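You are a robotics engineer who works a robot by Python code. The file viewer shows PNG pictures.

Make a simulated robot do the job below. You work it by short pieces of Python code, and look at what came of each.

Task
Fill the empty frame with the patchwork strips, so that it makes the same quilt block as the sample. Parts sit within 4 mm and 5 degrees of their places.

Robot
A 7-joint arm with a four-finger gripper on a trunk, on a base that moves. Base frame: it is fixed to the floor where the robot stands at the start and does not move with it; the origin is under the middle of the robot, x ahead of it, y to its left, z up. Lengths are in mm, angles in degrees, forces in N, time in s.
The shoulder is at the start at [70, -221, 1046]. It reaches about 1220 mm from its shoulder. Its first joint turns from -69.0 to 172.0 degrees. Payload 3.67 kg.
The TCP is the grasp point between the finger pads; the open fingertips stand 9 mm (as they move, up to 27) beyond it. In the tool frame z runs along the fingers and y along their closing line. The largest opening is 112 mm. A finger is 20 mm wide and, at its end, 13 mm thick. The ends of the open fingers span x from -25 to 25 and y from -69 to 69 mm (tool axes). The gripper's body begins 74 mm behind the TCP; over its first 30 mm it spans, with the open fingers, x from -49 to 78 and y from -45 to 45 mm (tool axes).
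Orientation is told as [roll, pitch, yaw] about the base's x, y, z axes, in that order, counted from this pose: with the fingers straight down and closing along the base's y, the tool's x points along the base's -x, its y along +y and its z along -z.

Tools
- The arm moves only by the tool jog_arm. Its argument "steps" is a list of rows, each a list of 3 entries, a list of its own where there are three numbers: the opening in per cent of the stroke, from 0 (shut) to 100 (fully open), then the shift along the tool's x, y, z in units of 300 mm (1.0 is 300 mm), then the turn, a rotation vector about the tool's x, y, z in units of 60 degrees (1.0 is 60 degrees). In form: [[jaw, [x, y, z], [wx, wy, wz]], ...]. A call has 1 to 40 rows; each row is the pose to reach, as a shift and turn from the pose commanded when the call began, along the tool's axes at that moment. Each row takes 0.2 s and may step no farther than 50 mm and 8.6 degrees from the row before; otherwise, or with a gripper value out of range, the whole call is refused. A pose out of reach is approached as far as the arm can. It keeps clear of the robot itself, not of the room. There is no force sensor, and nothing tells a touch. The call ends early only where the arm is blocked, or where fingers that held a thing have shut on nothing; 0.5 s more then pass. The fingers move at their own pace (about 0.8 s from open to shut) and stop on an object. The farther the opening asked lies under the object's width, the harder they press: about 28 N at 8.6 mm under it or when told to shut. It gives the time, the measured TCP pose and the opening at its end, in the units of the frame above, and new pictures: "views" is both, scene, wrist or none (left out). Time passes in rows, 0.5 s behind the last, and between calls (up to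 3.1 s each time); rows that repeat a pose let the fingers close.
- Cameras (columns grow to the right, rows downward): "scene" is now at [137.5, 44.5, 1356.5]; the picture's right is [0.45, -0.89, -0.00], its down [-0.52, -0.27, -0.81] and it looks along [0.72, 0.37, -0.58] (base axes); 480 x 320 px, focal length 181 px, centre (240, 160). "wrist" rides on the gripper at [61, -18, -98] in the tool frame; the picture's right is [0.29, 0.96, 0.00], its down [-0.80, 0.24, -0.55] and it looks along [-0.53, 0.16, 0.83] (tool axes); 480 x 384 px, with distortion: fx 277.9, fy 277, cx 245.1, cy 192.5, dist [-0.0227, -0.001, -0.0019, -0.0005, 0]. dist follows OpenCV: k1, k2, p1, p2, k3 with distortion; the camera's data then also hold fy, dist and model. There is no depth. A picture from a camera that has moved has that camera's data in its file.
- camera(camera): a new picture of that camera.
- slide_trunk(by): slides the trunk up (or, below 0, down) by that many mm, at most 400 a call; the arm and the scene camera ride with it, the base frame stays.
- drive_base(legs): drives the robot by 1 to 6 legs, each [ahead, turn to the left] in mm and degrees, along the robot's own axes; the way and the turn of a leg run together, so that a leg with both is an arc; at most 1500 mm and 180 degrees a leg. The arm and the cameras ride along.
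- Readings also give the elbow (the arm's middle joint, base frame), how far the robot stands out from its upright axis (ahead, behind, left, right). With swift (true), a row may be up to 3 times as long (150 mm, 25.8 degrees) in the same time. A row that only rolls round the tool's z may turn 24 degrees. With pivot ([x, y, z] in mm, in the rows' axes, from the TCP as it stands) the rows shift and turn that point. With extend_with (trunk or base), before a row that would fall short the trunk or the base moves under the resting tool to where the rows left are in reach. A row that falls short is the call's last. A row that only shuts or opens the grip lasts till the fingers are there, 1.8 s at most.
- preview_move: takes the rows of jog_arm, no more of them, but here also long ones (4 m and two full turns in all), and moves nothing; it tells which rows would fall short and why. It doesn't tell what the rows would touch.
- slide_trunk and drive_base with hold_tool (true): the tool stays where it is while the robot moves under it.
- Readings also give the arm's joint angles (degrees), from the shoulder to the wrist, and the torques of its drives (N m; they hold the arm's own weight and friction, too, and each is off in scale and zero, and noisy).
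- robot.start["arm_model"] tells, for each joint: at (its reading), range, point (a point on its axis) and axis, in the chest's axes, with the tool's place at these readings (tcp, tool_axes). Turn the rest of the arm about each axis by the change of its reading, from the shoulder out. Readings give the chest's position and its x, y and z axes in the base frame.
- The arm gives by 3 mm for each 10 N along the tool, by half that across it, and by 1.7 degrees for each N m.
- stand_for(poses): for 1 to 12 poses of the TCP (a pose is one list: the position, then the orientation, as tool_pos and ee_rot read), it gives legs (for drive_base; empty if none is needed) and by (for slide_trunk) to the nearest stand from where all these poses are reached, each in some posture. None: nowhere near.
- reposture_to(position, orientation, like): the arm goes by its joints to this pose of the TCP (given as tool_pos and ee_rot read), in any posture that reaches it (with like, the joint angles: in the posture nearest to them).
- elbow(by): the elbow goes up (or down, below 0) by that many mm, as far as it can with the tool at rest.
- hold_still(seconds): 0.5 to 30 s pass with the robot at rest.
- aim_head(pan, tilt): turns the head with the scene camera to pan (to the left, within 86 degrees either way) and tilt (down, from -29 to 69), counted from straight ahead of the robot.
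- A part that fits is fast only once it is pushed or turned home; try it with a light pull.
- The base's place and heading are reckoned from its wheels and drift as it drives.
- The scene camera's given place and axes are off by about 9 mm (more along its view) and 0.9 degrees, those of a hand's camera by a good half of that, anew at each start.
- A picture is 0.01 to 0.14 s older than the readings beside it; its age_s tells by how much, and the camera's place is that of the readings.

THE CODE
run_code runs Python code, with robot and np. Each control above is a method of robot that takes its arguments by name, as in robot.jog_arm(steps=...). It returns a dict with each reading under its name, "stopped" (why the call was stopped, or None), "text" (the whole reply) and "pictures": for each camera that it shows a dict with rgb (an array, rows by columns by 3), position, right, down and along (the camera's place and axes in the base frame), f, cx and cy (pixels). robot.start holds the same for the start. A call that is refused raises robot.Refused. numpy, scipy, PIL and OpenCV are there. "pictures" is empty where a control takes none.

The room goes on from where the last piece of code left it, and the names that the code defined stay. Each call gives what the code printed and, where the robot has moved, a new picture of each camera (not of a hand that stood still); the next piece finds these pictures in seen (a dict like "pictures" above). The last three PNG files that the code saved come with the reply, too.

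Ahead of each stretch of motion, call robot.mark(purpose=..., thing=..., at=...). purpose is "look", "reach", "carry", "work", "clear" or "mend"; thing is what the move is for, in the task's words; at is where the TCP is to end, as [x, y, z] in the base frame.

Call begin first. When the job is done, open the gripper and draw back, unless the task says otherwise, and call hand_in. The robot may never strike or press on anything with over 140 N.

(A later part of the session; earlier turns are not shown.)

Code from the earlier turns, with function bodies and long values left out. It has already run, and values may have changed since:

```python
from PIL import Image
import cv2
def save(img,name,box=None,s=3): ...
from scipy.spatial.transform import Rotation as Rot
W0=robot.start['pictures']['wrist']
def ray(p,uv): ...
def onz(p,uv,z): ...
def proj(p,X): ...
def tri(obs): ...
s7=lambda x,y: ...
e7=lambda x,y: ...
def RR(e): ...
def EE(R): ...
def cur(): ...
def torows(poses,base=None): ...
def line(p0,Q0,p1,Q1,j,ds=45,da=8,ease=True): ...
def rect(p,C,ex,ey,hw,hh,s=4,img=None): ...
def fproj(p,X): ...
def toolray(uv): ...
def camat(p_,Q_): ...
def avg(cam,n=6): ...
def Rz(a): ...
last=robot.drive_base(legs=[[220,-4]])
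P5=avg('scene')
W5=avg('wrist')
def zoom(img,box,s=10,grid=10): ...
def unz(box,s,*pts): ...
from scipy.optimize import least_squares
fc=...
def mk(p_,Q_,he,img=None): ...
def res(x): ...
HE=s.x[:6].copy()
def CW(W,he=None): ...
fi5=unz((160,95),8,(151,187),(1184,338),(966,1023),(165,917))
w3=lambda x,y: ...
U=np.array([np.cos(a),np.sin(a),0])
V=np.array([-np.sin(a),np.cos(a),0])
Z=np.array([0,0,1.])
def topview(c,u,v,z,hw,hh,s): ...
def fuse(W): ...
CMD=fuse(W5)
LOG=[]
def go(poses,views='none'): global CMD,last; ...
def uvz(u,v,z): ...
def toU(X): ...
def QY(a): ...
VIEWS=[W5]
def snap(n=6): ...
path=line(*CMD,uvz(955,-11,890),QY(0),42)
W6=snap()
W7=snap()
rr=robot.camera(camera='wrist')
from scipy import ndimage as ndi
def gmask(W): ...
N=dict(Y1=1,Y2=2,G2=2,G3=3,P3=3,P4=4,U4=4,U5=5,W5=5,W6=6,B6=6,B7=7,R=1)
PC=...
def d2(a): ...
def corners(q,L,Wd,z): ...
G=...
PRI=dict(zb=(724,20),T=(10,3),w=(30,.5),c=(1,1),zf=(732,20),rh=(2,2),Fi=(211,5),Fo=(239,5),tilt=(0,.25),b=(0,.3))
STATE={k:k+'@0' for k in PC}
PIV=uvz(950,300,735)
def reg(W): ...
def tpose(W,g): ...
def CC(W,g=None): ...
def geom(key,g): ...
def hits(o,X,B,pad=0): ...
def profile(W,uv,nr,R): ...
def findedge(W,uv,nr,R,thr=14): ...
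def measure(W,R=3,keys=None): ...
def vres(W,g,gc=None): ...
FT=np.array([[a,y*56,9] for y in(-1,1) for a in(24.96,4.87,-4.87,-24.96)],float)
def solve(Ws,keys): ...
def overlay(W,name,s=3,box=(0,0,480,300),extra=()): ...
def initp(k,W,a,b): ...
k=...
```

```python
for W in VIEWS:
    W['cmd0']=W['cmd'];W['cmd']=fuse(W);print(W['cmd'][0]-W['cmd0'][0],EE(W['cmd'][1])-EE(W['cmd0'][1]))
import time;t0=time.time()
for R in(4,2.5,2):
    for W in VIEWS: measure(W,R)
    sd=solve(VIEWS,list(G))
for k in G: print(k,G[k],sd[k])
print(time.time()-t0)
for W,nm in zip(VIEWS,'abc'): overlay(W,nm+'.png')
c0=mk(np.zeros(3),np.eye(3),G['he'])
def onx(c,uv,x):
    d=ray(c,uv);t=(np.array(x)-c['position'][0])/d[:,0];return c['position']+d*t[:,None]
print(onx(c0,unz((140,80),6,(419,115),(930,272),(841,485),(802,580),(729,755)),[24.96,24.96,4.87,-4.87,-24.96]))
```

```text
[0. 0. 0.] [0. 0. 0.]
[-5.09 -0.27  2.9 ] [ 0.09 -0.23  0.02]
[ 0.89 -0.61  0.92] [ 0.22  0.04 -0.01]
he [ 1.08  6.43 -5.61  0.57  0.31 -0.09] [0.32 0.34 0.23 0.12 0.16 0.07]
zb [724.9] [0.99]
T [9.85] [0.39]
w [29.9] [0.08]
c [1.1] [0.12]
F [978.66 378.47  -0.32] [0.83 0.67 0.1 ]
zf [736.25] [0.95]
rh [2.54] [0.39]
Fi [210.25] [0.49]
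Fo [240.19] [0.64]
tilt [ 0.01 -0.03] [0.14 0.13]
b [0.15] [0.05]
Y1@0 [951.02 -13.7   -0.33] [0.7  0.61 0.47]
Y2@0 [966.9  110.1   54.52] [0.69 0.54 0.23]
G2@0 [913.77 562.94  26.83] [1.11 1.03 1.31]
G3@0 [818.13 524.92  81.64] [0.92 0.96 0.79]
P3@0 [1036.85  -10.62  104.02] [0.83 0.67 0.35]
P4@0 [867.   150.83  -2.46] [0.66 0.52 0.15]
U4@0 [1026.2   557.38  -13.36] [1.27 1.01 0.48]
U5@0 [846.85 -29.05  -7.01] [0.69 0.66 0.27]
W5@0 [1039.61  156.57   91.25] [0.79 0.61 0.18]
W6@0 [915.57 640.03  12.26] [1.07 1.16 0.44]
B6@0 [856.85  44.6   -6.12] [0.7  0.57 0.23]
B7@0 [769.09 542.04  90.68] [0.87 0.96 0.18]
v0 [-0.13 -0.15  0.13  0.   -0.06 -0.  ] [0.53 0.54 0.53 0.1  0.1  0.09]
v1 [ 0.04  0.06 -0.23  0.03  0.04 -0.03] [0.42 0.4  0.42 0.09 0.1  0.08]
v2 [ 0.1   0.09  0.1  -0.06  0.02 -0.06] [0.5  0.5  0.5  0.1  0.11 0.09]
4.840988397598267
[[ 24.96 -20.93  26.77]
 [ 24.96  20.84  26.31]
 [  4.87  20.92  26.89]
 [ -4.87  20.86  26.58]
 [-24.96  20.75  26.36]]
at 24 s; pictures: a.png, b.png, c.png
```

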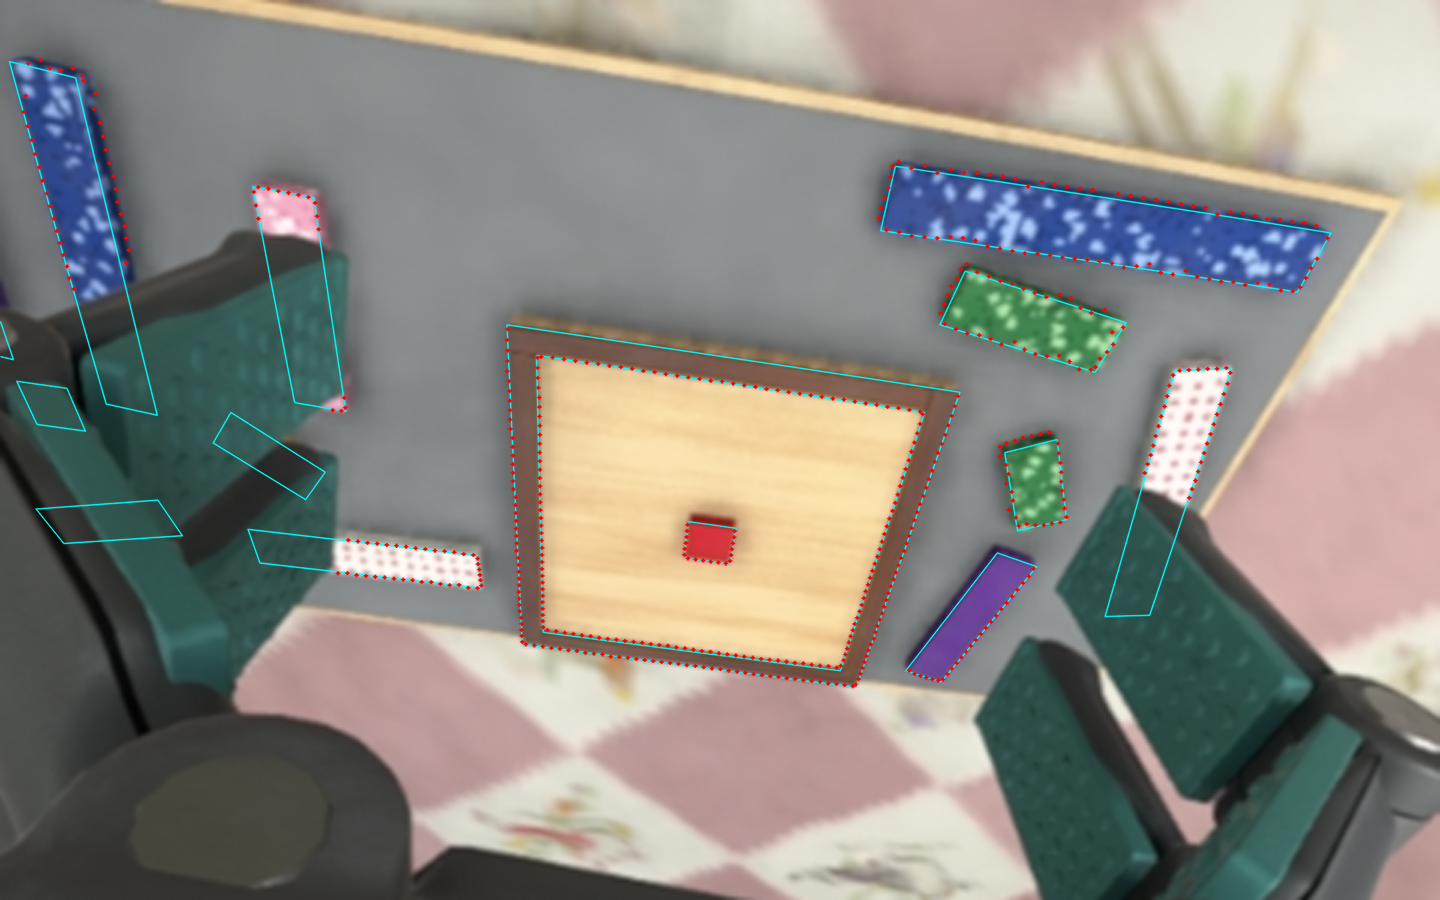

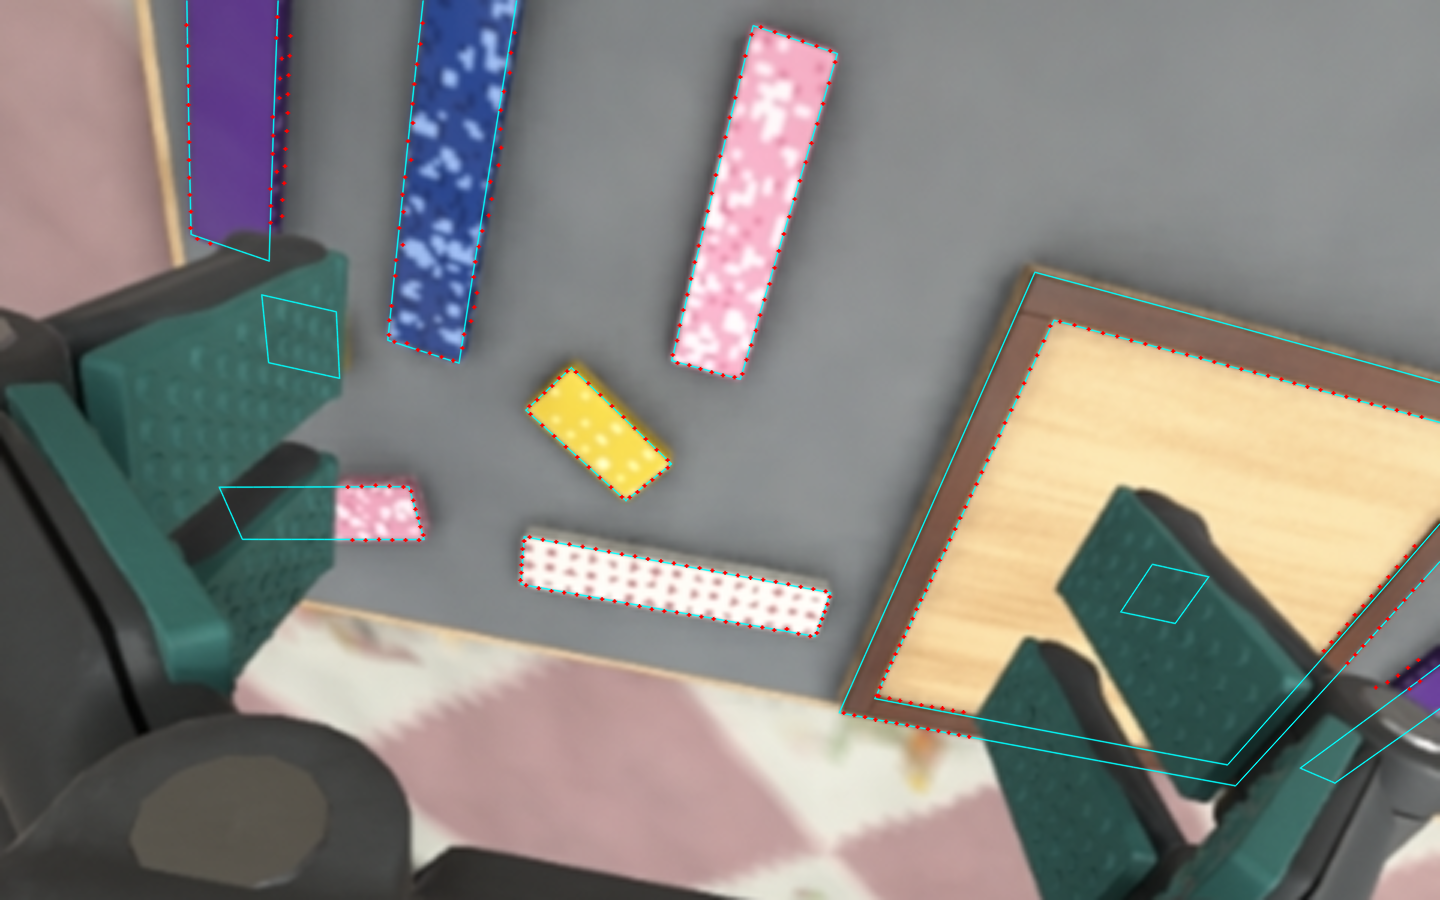

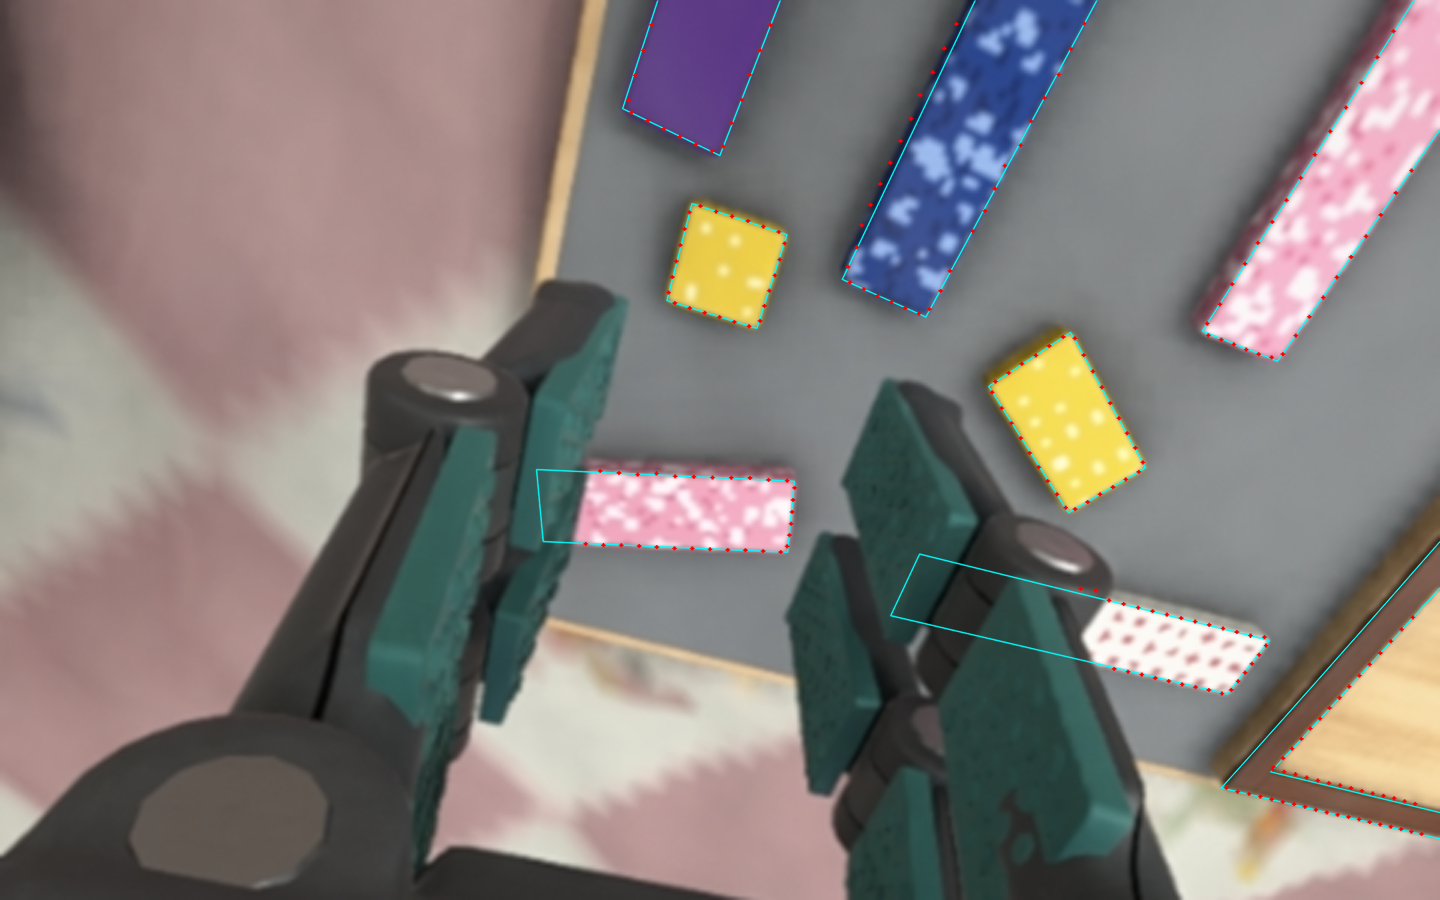

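```python
PRI['w']=(30,.02);PRI['T']=(10,.3)
def tipz(op): return 27-58+np.sqrt(58**2-(op/2-14)**2)
def snap(n=6):
    W=avg('wrist',n);W['cmd0']=CMD;W['cmd']=fuse(W);VIEWS.append(W);reg(W);return W
go(line(*CMD,uvz(963.5,-13,776),QY(-.3),42,ds=35));W8=snap()
measure(W8,5);overlay(W8,'a.png')
```

```text
t 25.7 cmd [920.36 285.37 776.  ] [ 0.   0.  17.7] err [ 1.54 -0.87 -0.2 ] [0.2 0.  0.1] op 41.6 q [99.6, 126.3, 81.9, 108.2, 84.0, 91.0, -136.9] elb [646.2, -113.2, 998.0]
at 26 s; pictures: scene, wrist, a.png
```

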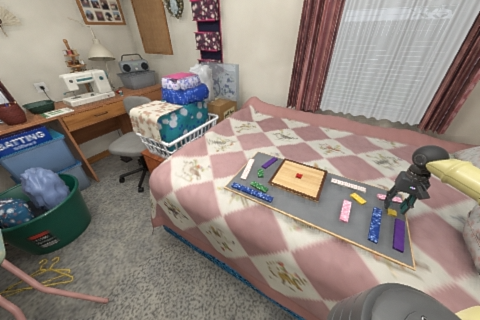

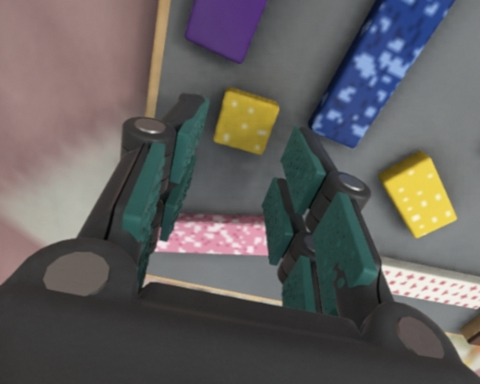

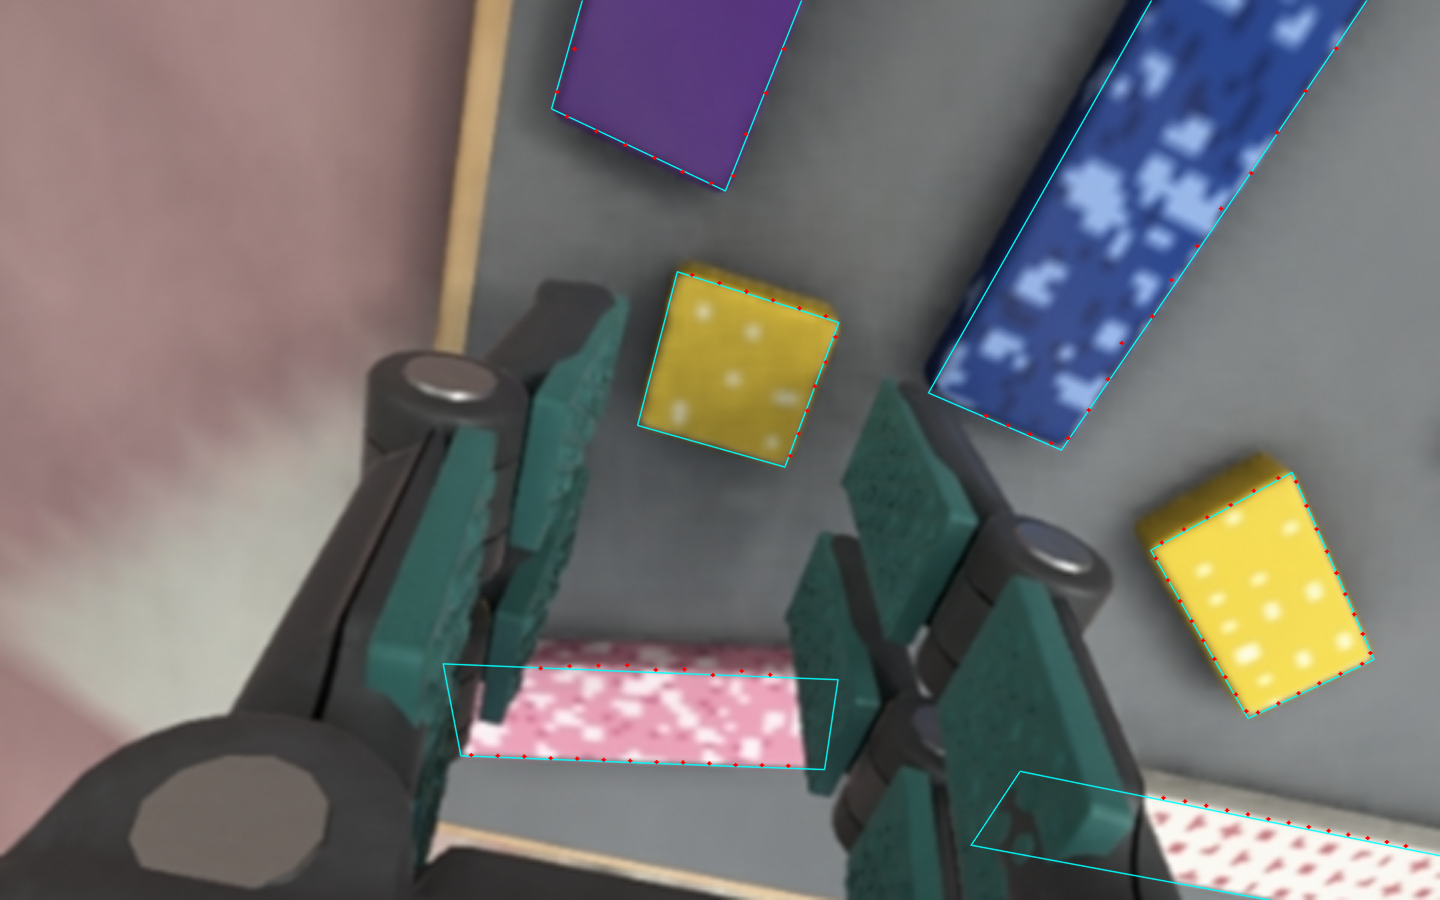

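```python
BODY=np.array([(0,282),(25,248),(70,234),(115,240),(140,262),(141,281),(152,279),(355,317),(366,316),(378,300),(410,298),(440,312),(460,360),(480,375),(480,384),(0,384)],np.int32)
def gmask(W):
    c0=mk(np.zeros(3),np.eye(3),G['he']);h=W['op']/2;tz=tipz(W['op']);m=np.zeros((384,480),np.uint8);cv2.fillPoly(m,[BODY],1)
    for sy in(-1,1):
        for xs in((4.9,25),(-4.9,-25)):
            for yz in([(h,tz),(h+13,tz),(h+18,tz-40),(h,tz-40)],[(h+5,tz-32),(h+26,tz-32),(h+26,tz-54),(h+1,tz-50),(12,-74),(42,-74)]):
                uv=fproj(c0,[(x,sy*y,z) for x in xs for y,z in yz]);cv2.fillConvexPoly(m,cv2.convexHull(uv.round().astype(np.int32)),1)
    return ndi.binary_dilation(m>0,iterations=4)
for W in VIEWS: W['mask']=gmask(W)
save(np.hstack([W['rgb']//(1+2*W['mask'][...,None]).astype(np.uint8) for W in VIEWS[1:]]),'a.png',None,1)
for R in(3,2):
    for W in VIEWS: measure(W,R)
    sd=solve(VIEWS,list(G))
def show(sd):
    for k in sd:
        if '@0' not in k: print(k,G[k],sd[k])
show(sd);print(G['Y1@0'],toU(tpose(W8,G)[0]),EE(tpose(W8,G)[1]))
```

```text
he [ 1.06  6.36 -5.62  0.55  0.32 -0.1 ] [0.28 0.3  0.21 0.11 0.14 0.07]
zb [724.3] [0.67]
T [9.83] [0.23]
w [29.99] [0.02]
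c [1.12] [0.09]
F [978.79 379.03  -0.31] [0.7  0.55 0.09]
zf [735.76] [0.74]
rh [2.51] [0.39]
Fi [210.6] [0.4]
Fo [240.54] [0.53]
tilt [ 0.02 -0.05] [0.12 0.12]
b [0.13] [0.04]
v0 [-0.37 -0.03  0.28  0.02 -0.04  0.01] [0.5  0.52 0.52 0.09 0.09 0.09]
v1 [ 0.02  0.19 -0.26  0.01  0.06 -0.02] [0.39 0.39 0.38 0.09 0.1  0.08]
v2 [ 0.21  0.06 -0.25 -0.06  0.02 -0.07] [0.41 0.37 0.42 0.09 0.1  0.08]
v3 [ 0.14 -0.23  0.23  0.01 -0.04 -0.01] [0.42 0.42 0.43 0.1  0.11 0.08]
[951.11 -13.69  -0.3 ] [963.75 -13.43 776.84] [ 0.22 -0.05 17.87]
at 26 s; pictures: a.png
```

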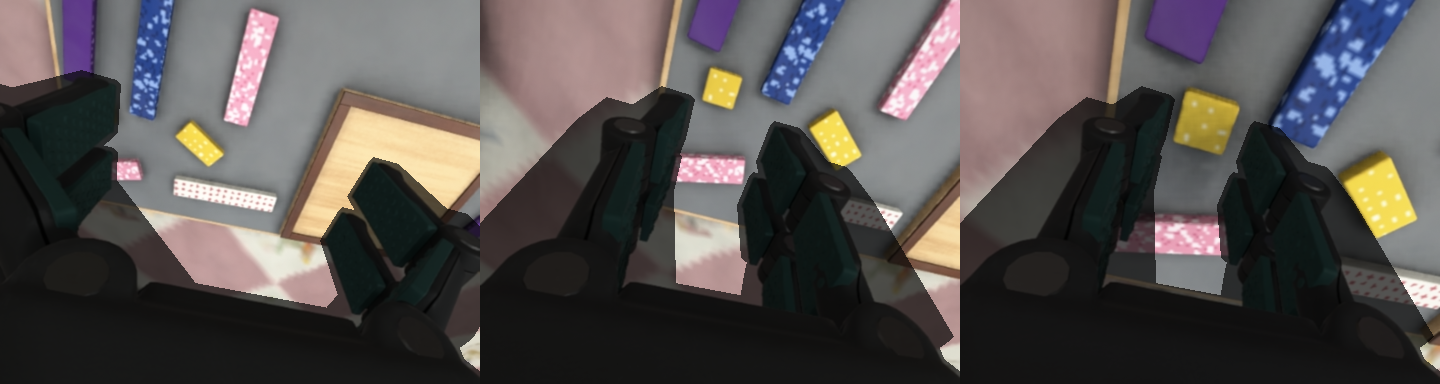

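```python
def gmask(W):
    c0=mk(np.zeros(3),np.eye(3),G['he']);h=W['op']/2;tz=tipz(W['op']);m=np.zeros((384,480),np.uint8);cv2.fillPoly(m,[BODY],1)
    for sy in(-1,1):
        for xs in((4.9,25),(-4.9,-25)):
            for yz in([(h,tz),(h+12,tz),(h+16,tz-40),(h,tz-40)],[(h+5,tz-32),(h+22,tz-32),(h+22,tz-50),(h+1,tz-50),(22,-74),(35,-74)]):
                uv=fproj(c0,[(x,sy*y,z) for x in xs for y,z in yz]);cv2.fillConvexPoly(m,cv2.convexHull(uv.round().astype(np.int32)),1)
    return ndi.binary_dilation(m>0,iterations=4)
for W in VIEWS: W['mask']=gmask(W)
def tocmd(W,p,Q):
    "command that brings the tool to true pose (p,Q), from the offset seen in view W"
    pt,Qt=tpose(W,G);pc,Qc=W['cmd0']
    return pc+(np.array(p)-pt),Qc@Qt.T@Q
q=G['Y1@0'];pg,Qg=tocmd(W8,uvz(q[0],q[1],G['zb'][0]+2.5+27)+13*d2(q[2]),QY(q[2]))
go(line(*CMD,pg,Qg,37,ds=12)+[(pg,Qg,23)]);W9=snap()
measure(W9,3);overlay(W9,'a.png')
```

```text
t 27.8 cmd [920.8  285.17 752.96] [-0.22  0.05 17.53] err [0.9  0.03 3.54] [-0.08 -0.45 -0.13] op 29.6 q [99.7, 126.2, 79.1, 107.6, 82.7, 88.7, -136.6] elb [646.6, -113.7, 998.5]
at 28 s; pictures: scene, wrist, a.png
```

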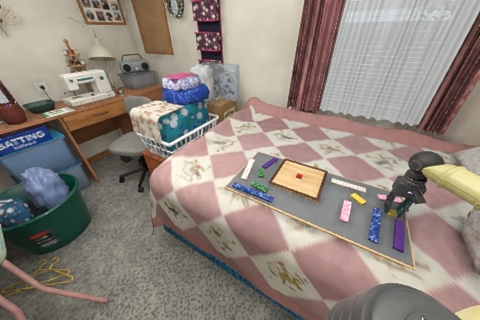

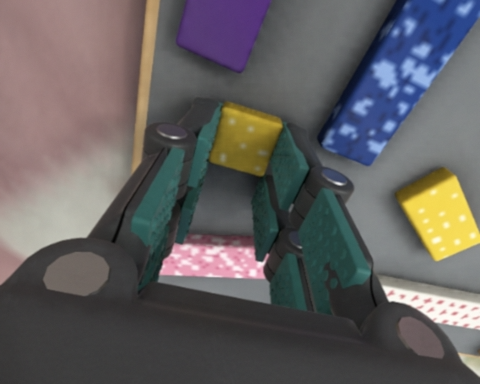

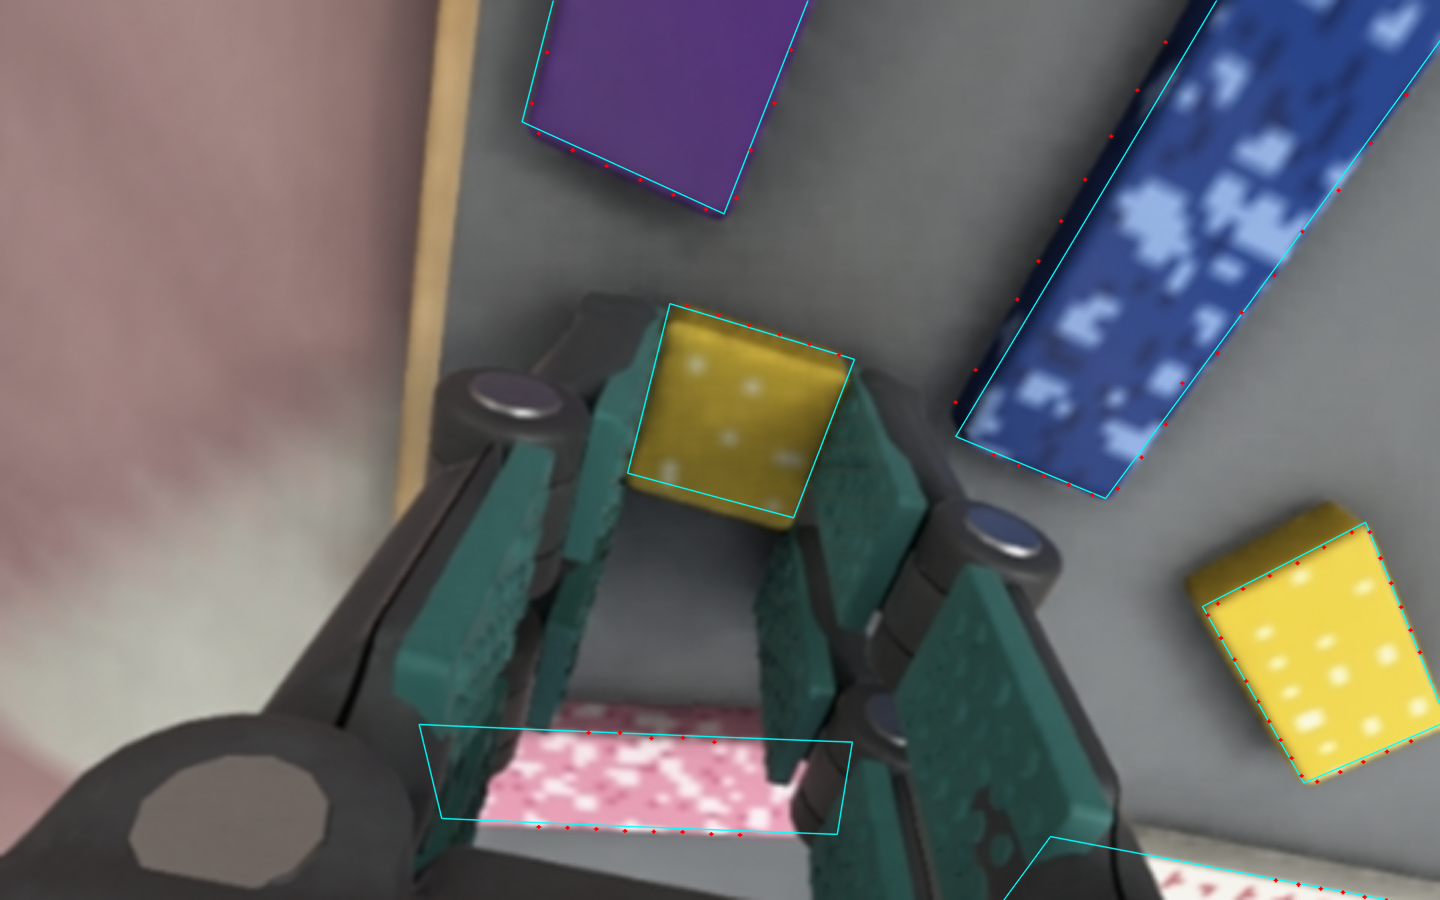

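```python
del STATE['Y1'];W9['state']=dict(STATE)
for R in(3,2):
    measure(W9,R);sd=solve([W9],[W9['id']])
print(G[W9['id']],sd,toU(tpose(W9,G)[0]),EE(tpose(W9,G)[1]))
for c,l in LOG: print(l['joint torques'],l['chest position'],l['trunk travel left (down, up)'])
print(last['text'])
Image.fromarray(zoom(np.clip(W9['f32']*1.8,0,255).astype(np.uint8),(160,85,330,270),7)).save('a.png')
```

```text
[-0.24 -0.88 -0.12 -0.04  0.18 -0.07] {'v4': array([0.08, 0.09, 0.17, 0.07, 0.07, 0.04])} [963.39 -14.15 755.77] [-0.31 -0.25 17.34]
[0.1, -12.23, 15.42, 1.99, -0.12, 0.05, 0.0] [38.6, 214.1, 1047.0] [-494.0, 346.0]
[-7.41, -7.83, 17.93, 3.46, -0.13, 0.06, -0.03] [53.0, 212.4, 1047.6] [-494.0, 346.0]
[-8.45, -5.98, 19.14, 3.36, -0.05, 0.09, -0.03] [47.3, 212.1, 1049.6] [-494.0, 346.0]
[-8.09, -6.75, 16.51, 4.39, 0.27, 0.27, -0.01] [44.8, 213.6, 1047.8] [-494.0, 346.0]
time_s: 27.8
tool_pos: [921.7, 285.2, 756.5]
ee_rot: [-0.3, -0.4, 17.4]
opening: 29.6
joint angles: [99.7, 126.2, 79.1, 107.6, 82.7, 88.7, -136.6]
joint torques: [-8.09, -6.75, 16.51, 4.39, 0.27, 0.27, -0.01]
elbow: [646.6, -113.7, 998.5]
joints allow a turn about the tool's z of: [310.0, -30.0]
trunk travel left (down, up): [-494.0, 346.0]
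robot x, y, heading: [37.8, 213.3, 78.6]
stands out: [291.0, 280.0, 300.0, 905.0]
chest position: [44.8, 213.6, 1047.8]
chest axes: [[0.1951, 0.9808, 0.0], [-0.9808, 0.1951, 0.0072], [0.0071, -0.0014, 1.0]]
head pan, tilt: [-30.0, 36.0]
at 28 s; pictures: a.png
```

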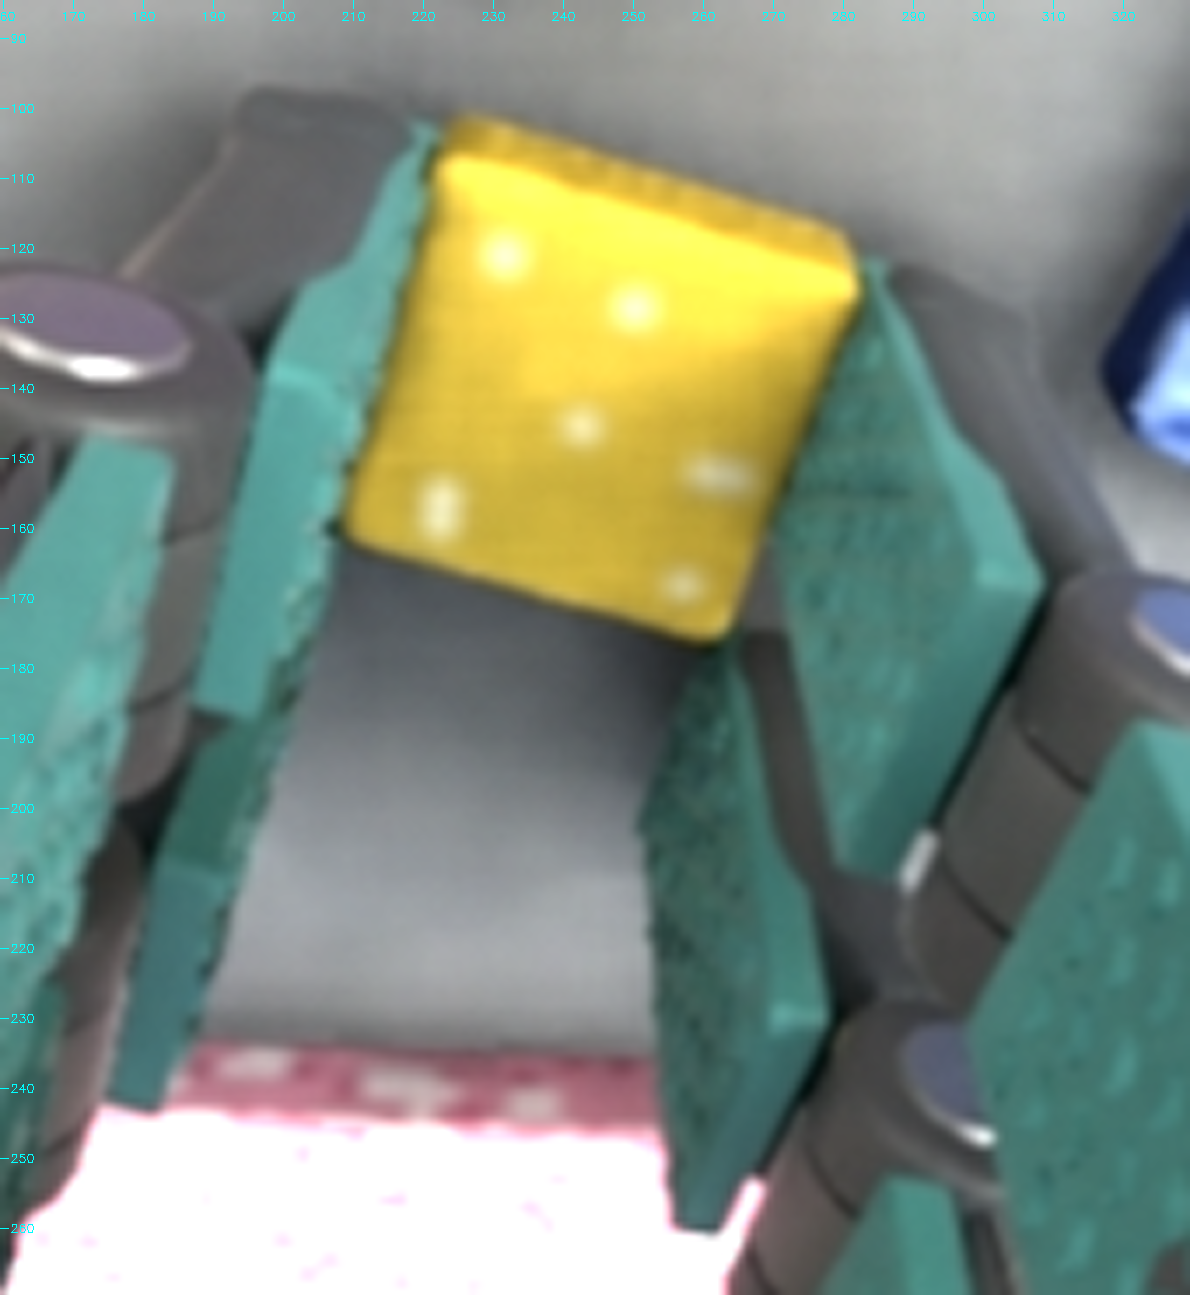

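```python
for c,l in LOG: print(l['time_s'],l['chest position'],l['chest axes'],l['robot x, y, heading'])
am=robot.start['arm_model']
def FK(l):
    Rm=np.eye(3);t=np.zeros(3)
    for q,q0,pt,ax in zip(l['joint angles'],am['at'],am['point'],am['axis']):
        Rj=Rot.from_rotvec(np.array(ax)/np.linalg.norm(ax)*(q-q0),degrees=True).as_matrix();pt=np.array(pt)
        t=t+Rm@(pt-Rj@pt);Rm=Rm@Rj
    return Rm@am['tcp']+t
for c,l in LOG: print(np.array(l['chest position'])+np.array(l['chest axes']).T@FK(l)-l['tool_pos'])
P9=avg('scene');print(P9['position'],P5['position'])
save(P9['rgb'],'a.png',None,3)
```

```text
22.7 [38.6, 214.1, 1047.0] [[0.1951, 0.9808, 0.0], [-0.9808, 0.1951, 0.0024], [0.0024, -0.0005, 1.0]] [37.7, 213.3, 78.5]
24.1 [53.0, 212.4, 1047.6] [[0.1949, 0.9808, -0.0001], [-0.9807, 0.1949, 0.0166], [0.0163, -0.0031, 0.9999]] [37.8, 213.3, 78.6]
25.7 [47.3, 212.1, 1049.6] [[0.1951, 0.9808, 0.0001], [-0.9807, 0.195, 0.0115], [0.0113, -0.0023, 0.9999]] [37.8, 213.3, 78.6]
27.8 [44.8, 213.6, 1047.8] [[0.1951, 0.9808, 0.0], [-0.9808, 0.1951, 0.0072], [0.0071, -0.0014, 1.0]] [37.8, 213.3, 78.6]
[0.69 1.16 0.38]
[ 0.21  1.07 -0.85]
[-1.03  1.54 -0.17]
[ 0.47 -0.08 -3.66]
[ 120.2  334.6 1359.7] [ 112.   337.6 1355.6]
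at 28 s; pictures: a.png
```

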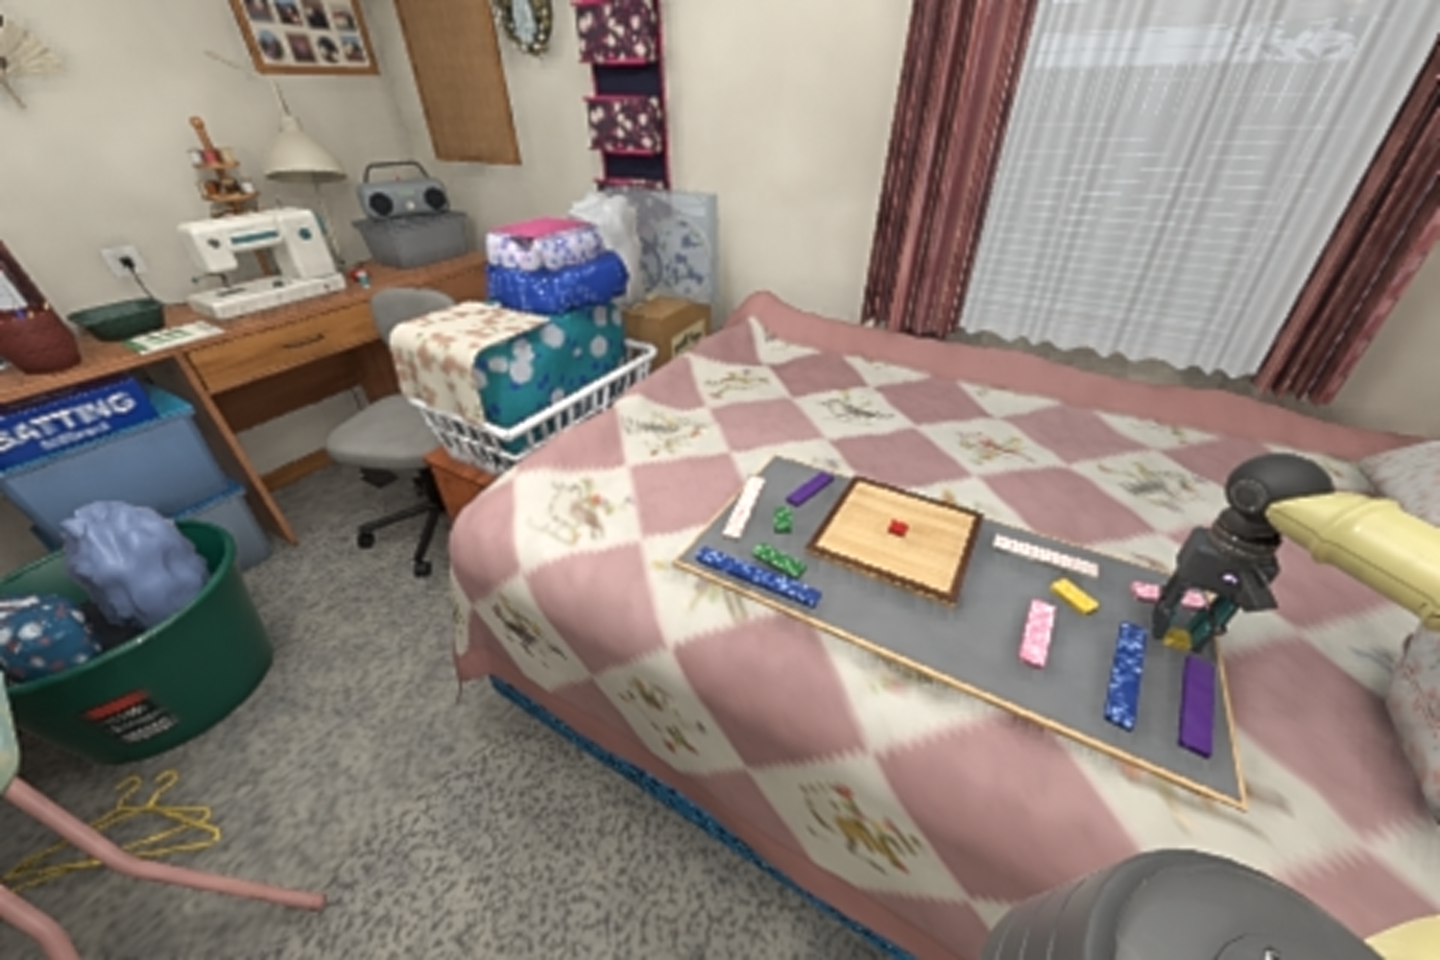

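```python
CELL=dict(Y1=(1,0,0),Y2=(.5,1,90),G2=(-1,.5,0),G3=(0,-1,90),P3=(2,0,0),P4=(.5,2,90),U4=(-2,.5,0),U5=(0,-2,90),W5=(3,0,0),W6=(.5,3,90),B6=(-3,.5,0),B7=(0,-3,90))
def target(k):
    a,b,an=CELL[k];F=G['F'];X=uvz(F[0],F[1],0)+30*(b*d2(F[2])-a*d2(F[2]+90));return np.r_[toU(X)[:2],F[2]+an]
def arc(p0,Q0,p1,Q1,j,h0=70,h1=40,ds=40,da=7.5,j0=None,rot=(.12,.92)):
    p0=np.array(p0);p1=np.array(p1);t=np.linspace(0,1,400)[:,None]
    P=(1-t)**3*p0+3*(1-t)**2*t*(p0+Z*h0)+3*(1-t)*t*t*(p1+Z*h1)+t**3*p1
    s=np.clip((t[:,0]-.08)/.9,0,1);s=3*s*s-2*s**3;P[:,:2]=p0[:2]+s[:,None]*(p1-p0)[:2]
    r=np.clip((t[:,0]-rot[0])/(rot[1]-rot[0]),0,1);r=3*r*r-2*r**3
    rv=Rot.from_matrix(Q0.T@Q1).as_rotvec(degrees=True)
    m=np.r_[0,np.cumsum(np.maximum(np.linalg.norm(np.diff(P,axis=0),axis=1)/ds,np.diff(r)*np.linalg.norm(rv)/da))]
    w=np.array([.25,.6]+[1]*max(0,int(np.ceil(m[-1]-2.05)))+[.7,.35,.15]);tt=np.interp(np.cumsum(w)/w.sum()*m[-1],m,t[:,0]);out=[]
    for i,x in enumerate(tt):
        out.append((np.array([np.interp(x,t[:,0],P[:,k]) for k in range(3)]),Q0@Rot.from_rotvec(rv*np.interp(x,t[:,0],r),degrees=True).as_matrix(),j0 if (j0 is not None and i<3) else j))
    return out
q=target('Y1');ph=uvz(q[0],q[1]-3,G['zf'][0]+31.5+25)+11*d2(q[2]-90);print(toU(ph))
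robot.mark(purpose="carry",thing="small yellow patchwork strip",at=(ph-25*Z).round().tolist())
go(arc(*CMD,ph,QY(q[2]-90),21,h0=110,h1=50));W10=snap()
print(last['chest position'],last['chest axes'])
measure(W10,5);overlay(W10,'a.png')
```

```text
[978.57 335.03 792.26]
t 31.8 cmd [827.15 621.02 792.26] [  0.     0.   -72.31] err [ 0.75 -0.42 -0.06] [0.1  0.4  0.11] op 29.6 q [102.5, 93.7, 74.6, 104.0, 88.2, 87.1, -18.6] elb [780.3, 140.7, 1039.7]
[41.8, 213.4, 1048.9] [[0.1949, 0.9808, -0.0001], [-0.9808, 0.1949, 0.006], [0.0059, -0.0011, 1.0]]
at 32 s; pictures: scene, wrist, a.png
```

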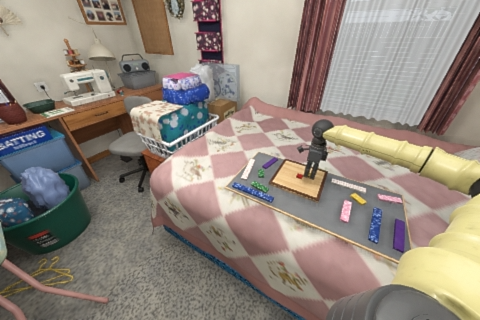

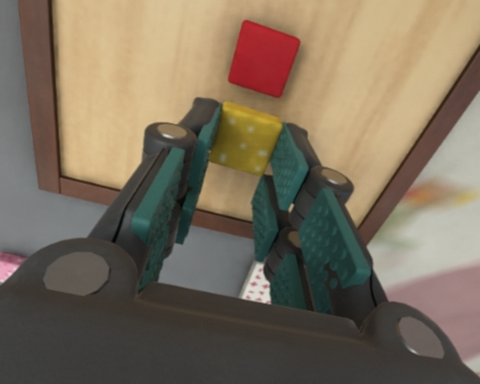

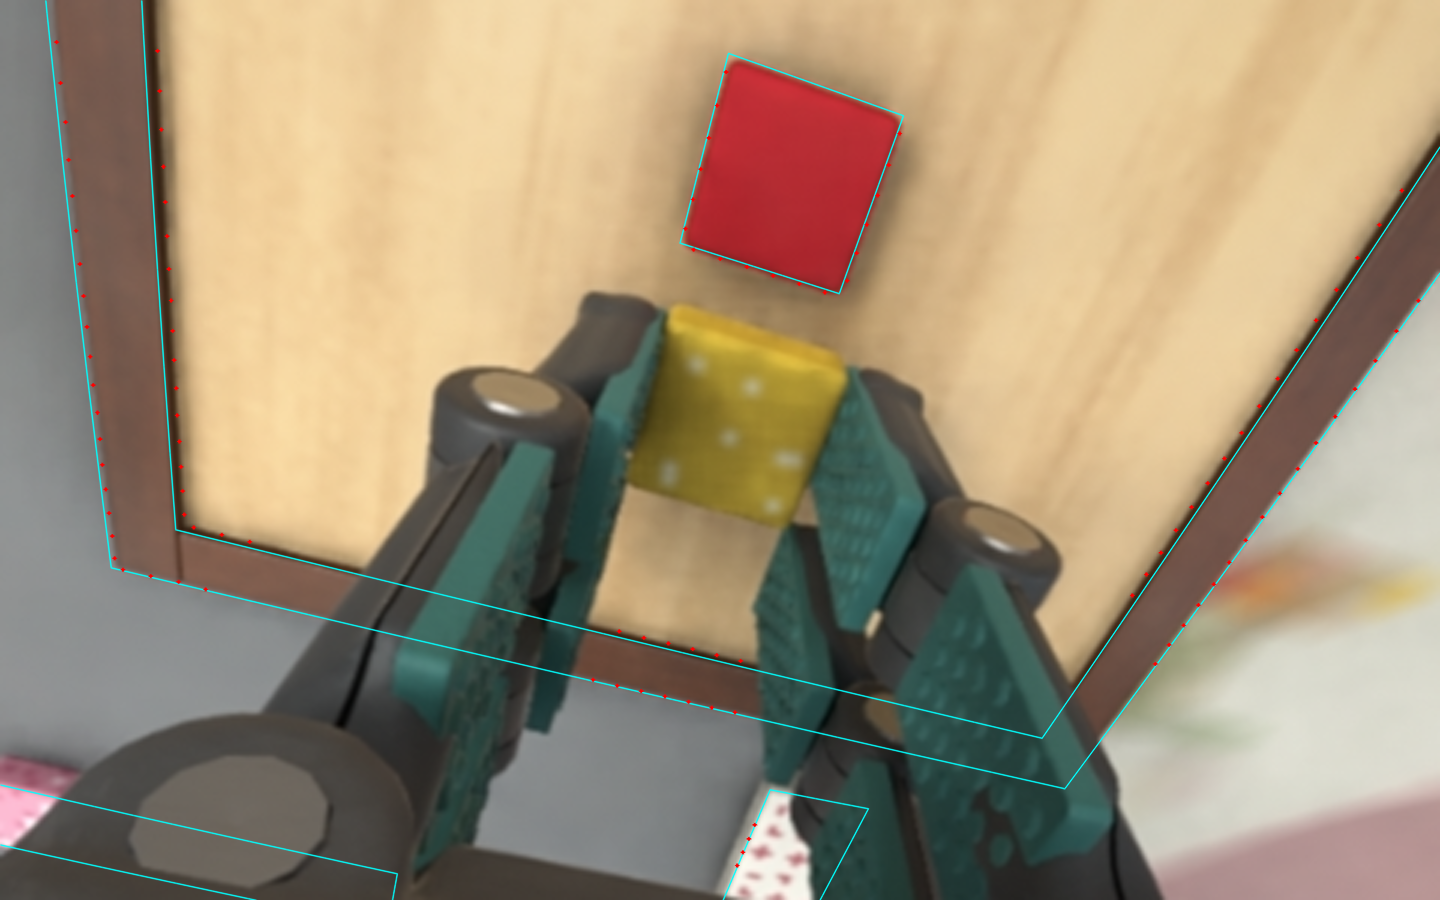

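```python
last=robot.hold_still(seconds=1);W11=snap();print(last['time_s'],last['tool_pos'],last['ee_rot'],last['chest position'],last['chest axes'])
for W in(W10,W11):
    for R in(3,2): measure(W,R);solve([W],[W['id']])
    print(toU(tpose(W,G)[0]),EE(tpose(W,G)[1]))
for R in(2,2):
    for W in VIEWS: measure(W,R)
    sd=solve(VIEWS,list(G))
show(sd)
Image.fromarray(zoom(W11['rgb'],(180,10,320,190),7)).save('a.png')
```

```text
32.8 [828.8, 618.1, 791.3] [0.2, -0.1, -72.3] [45.5, 212.8, 1048.7] [[0.195, 0.9808, -0.0002], [-0.9808, 0.195, 0.0086], [0.0085, -0.0015, 1.0]]
[979.57 334.3  792.93] [  0.08   0.36 -72.2 ]
[980.18 333.06 792.38] [  0.26  -0.02 -72.24]
he [ 0.96  6.34 -5.69  0.55  0.38 -0.1 ] [0.19 0.22 0.16 0.07 0.08 0.06]
zb [724.23] [0.44]
T [9.86] [0.2]
w [29.99] [0.02]
c [1.05] [0.06]
F [978.71 378.72  -0.32] [0.37 0.33 0.07]
zf [735.9] [0.42]
rh [2.2] [0.33]
Fi [210.25] [0.29]
Fo [239.95] [0.41]
tilt [-0.02 -0.02] [0.08 0.07]
b [0.09] [0.03]
v0 [-0.01 -0.09 -0.24  0.03 -0.1  -0.02] [0.44 0.47 0.44 0.08 0.08 0.07]
v1 [ 0.22  0.32 -0.4   0.    0.03 -0.04] [0.36 0.33 0.32 0.08 0.09 0.06]
v2 [ 0.34  0.1  -0.29 -0.06 -0.02 -0.05] [0.37 0.32 0.37 0.08 0.1  0.06]
v3 [ 0.24 -0.25  0.22 -0.02 -0.04 -0.  ] [0.31 0.31 0.33 0.09 0.1  0.07]
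v4 [-0.16 -0.92 -0.17 -0.05  0.15 -0.06] [0.31 0.32 0.34 0.09 0.1  0.07]
v5 [-0.47  0.02  0.37 -0.04 -0.03  0.04] [0.32 0.34 0.32 0.1  0.09 0.07]
v6 [-0.16  0.82  0.51  0.02 -0.01  0.02] [0.32 0.34 0.32 0.1  0.09 0.07]
at 33 s; pictures: scene, wrist, a.png
```

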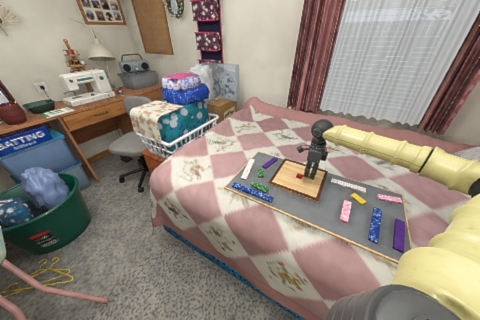

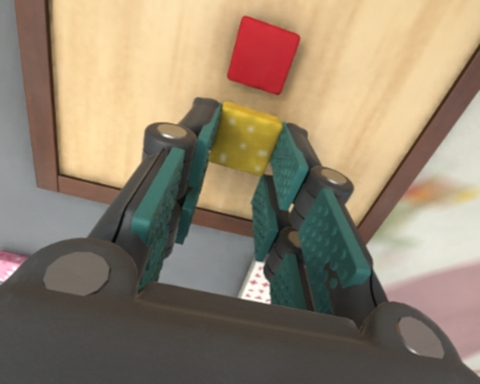

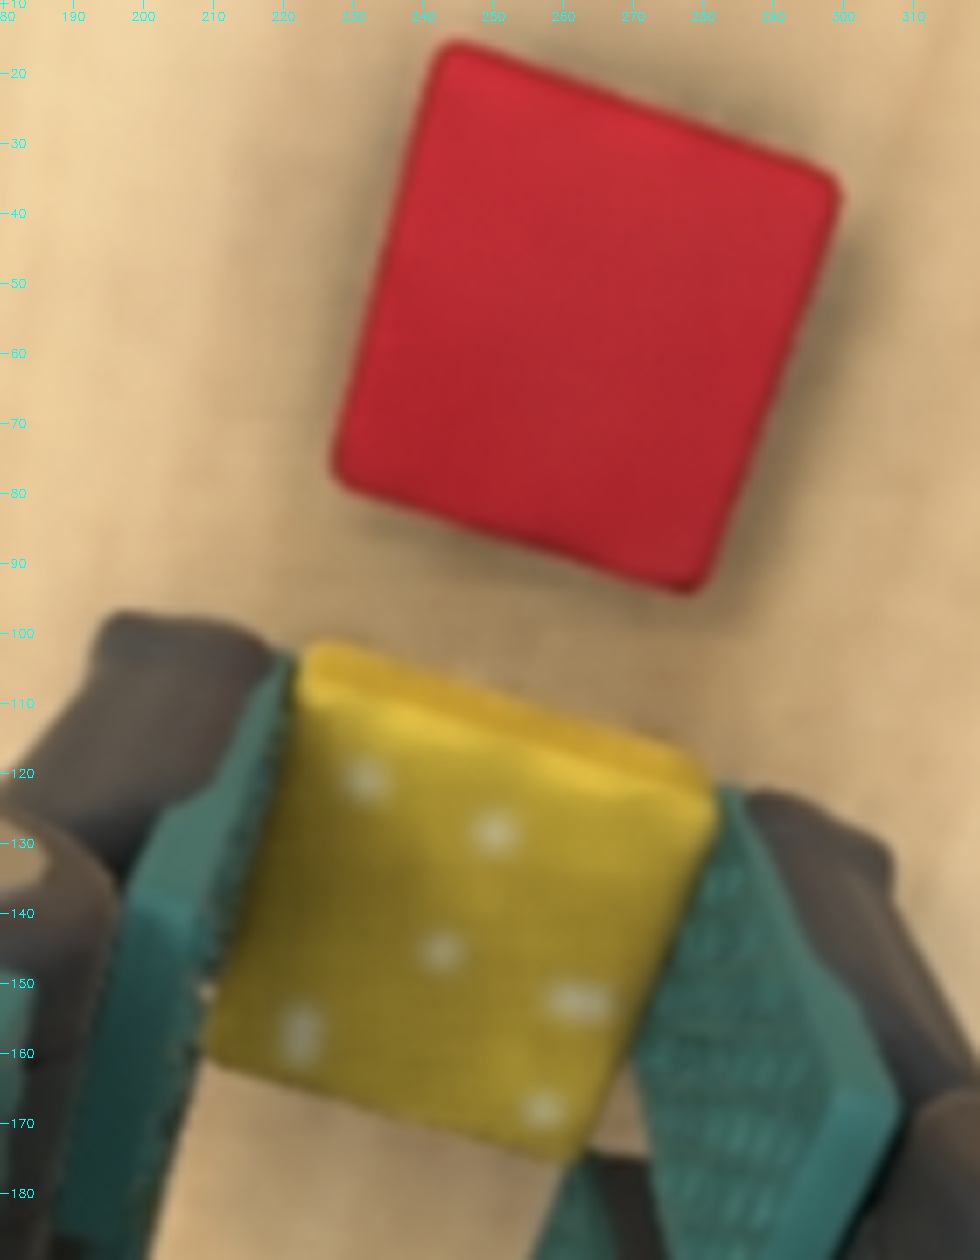

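```python
Uo=np.array([0.961,0.275,0])
for z in(200,300,400):
    print(z,'hem from above',onz(CW(W0,G['he']),[w3(500,112),w3(900,122),w3(1300,160),w3(150,118)],z)@Uo,'from the head',onz(P5,[w3(560,727),w3(700,832),w3(850,930)],z)@U)
print(robot.stand_for(poses=[[*uvz(1026,557,757),0,0,5],[*uvz(847,-29,757),0,0,11]])['text'])
```

```text
200 hem from above [571.39 575.   600.37 578.12] from the head [593.14 574.66 578.27]
300 hem from above [564.44 567.67 590.38 570.47] from the head [560.05 543.18 546.48]
400 hem from above [557.49 560.34 580.39 562.81] from the head [526.97 511.69 514.68]
legs: []
by: 0.0
at 33 s; pictures: scene, wrist
```

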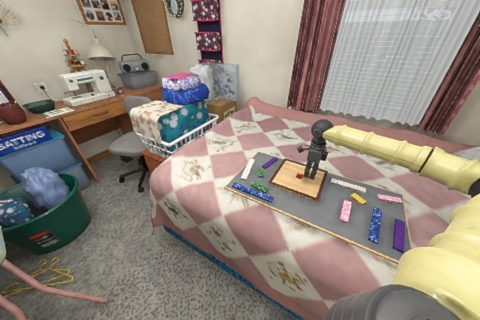

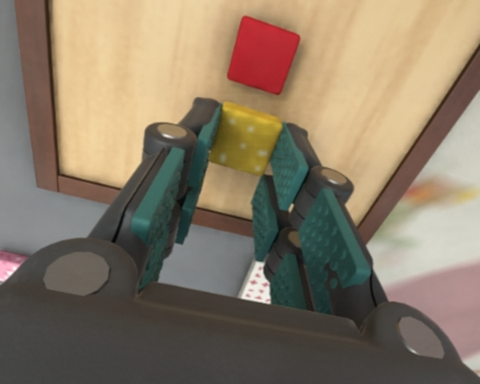

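```python
robot.mark(purpose="carry",thing="small yellow patchwork strip",at=ph.round().tolist())
last=robot.drive_base(legs=[[100,-48]],hold_tool=True);print(last['text'])
CMDold=CMD
W12=snap();overlay(W12,'a.png');print(W12['cmd'][0]-CMD[0],EE(W12['cmd'][1])-EE(CMD[1]))
```

```text
time_s: 40.1
tool_pos: [833.3, 608.1, 792.9]
ee_rot: [0.1, 0.3, -73.3]
opening: 29.6
joint angles: [94.4, 34.1, 80.2, 93.3, 93.3, 82.2, -18.2]
joint torques: [50.87, 0.36, 18.98, 1.6, -0.07, -0.08, -0.07]
elbow: [782.8, 131.7, 1072.1]
trunk travel left (down, up): [-494.0, 346.0]
robot x, y, heading: [92.9, 296.9, 29.7]
stands out: [857.0, 280.0, 300.0, 571.0]
chest position: [91.9, 294.3, 1046.6]
chest axes: [[0.8684, 0.4959, -0.0003], [-0.4959, 0.8684, 0.0002], [0.0004, 0.0, 1.0]]
head pan, tilt: [-30.0, 36.0]
[  6.91 -13.37   0.01] [ 0.07  0.36 -0.98]
at 40 s; pictures: scene, wrist, a.png
```

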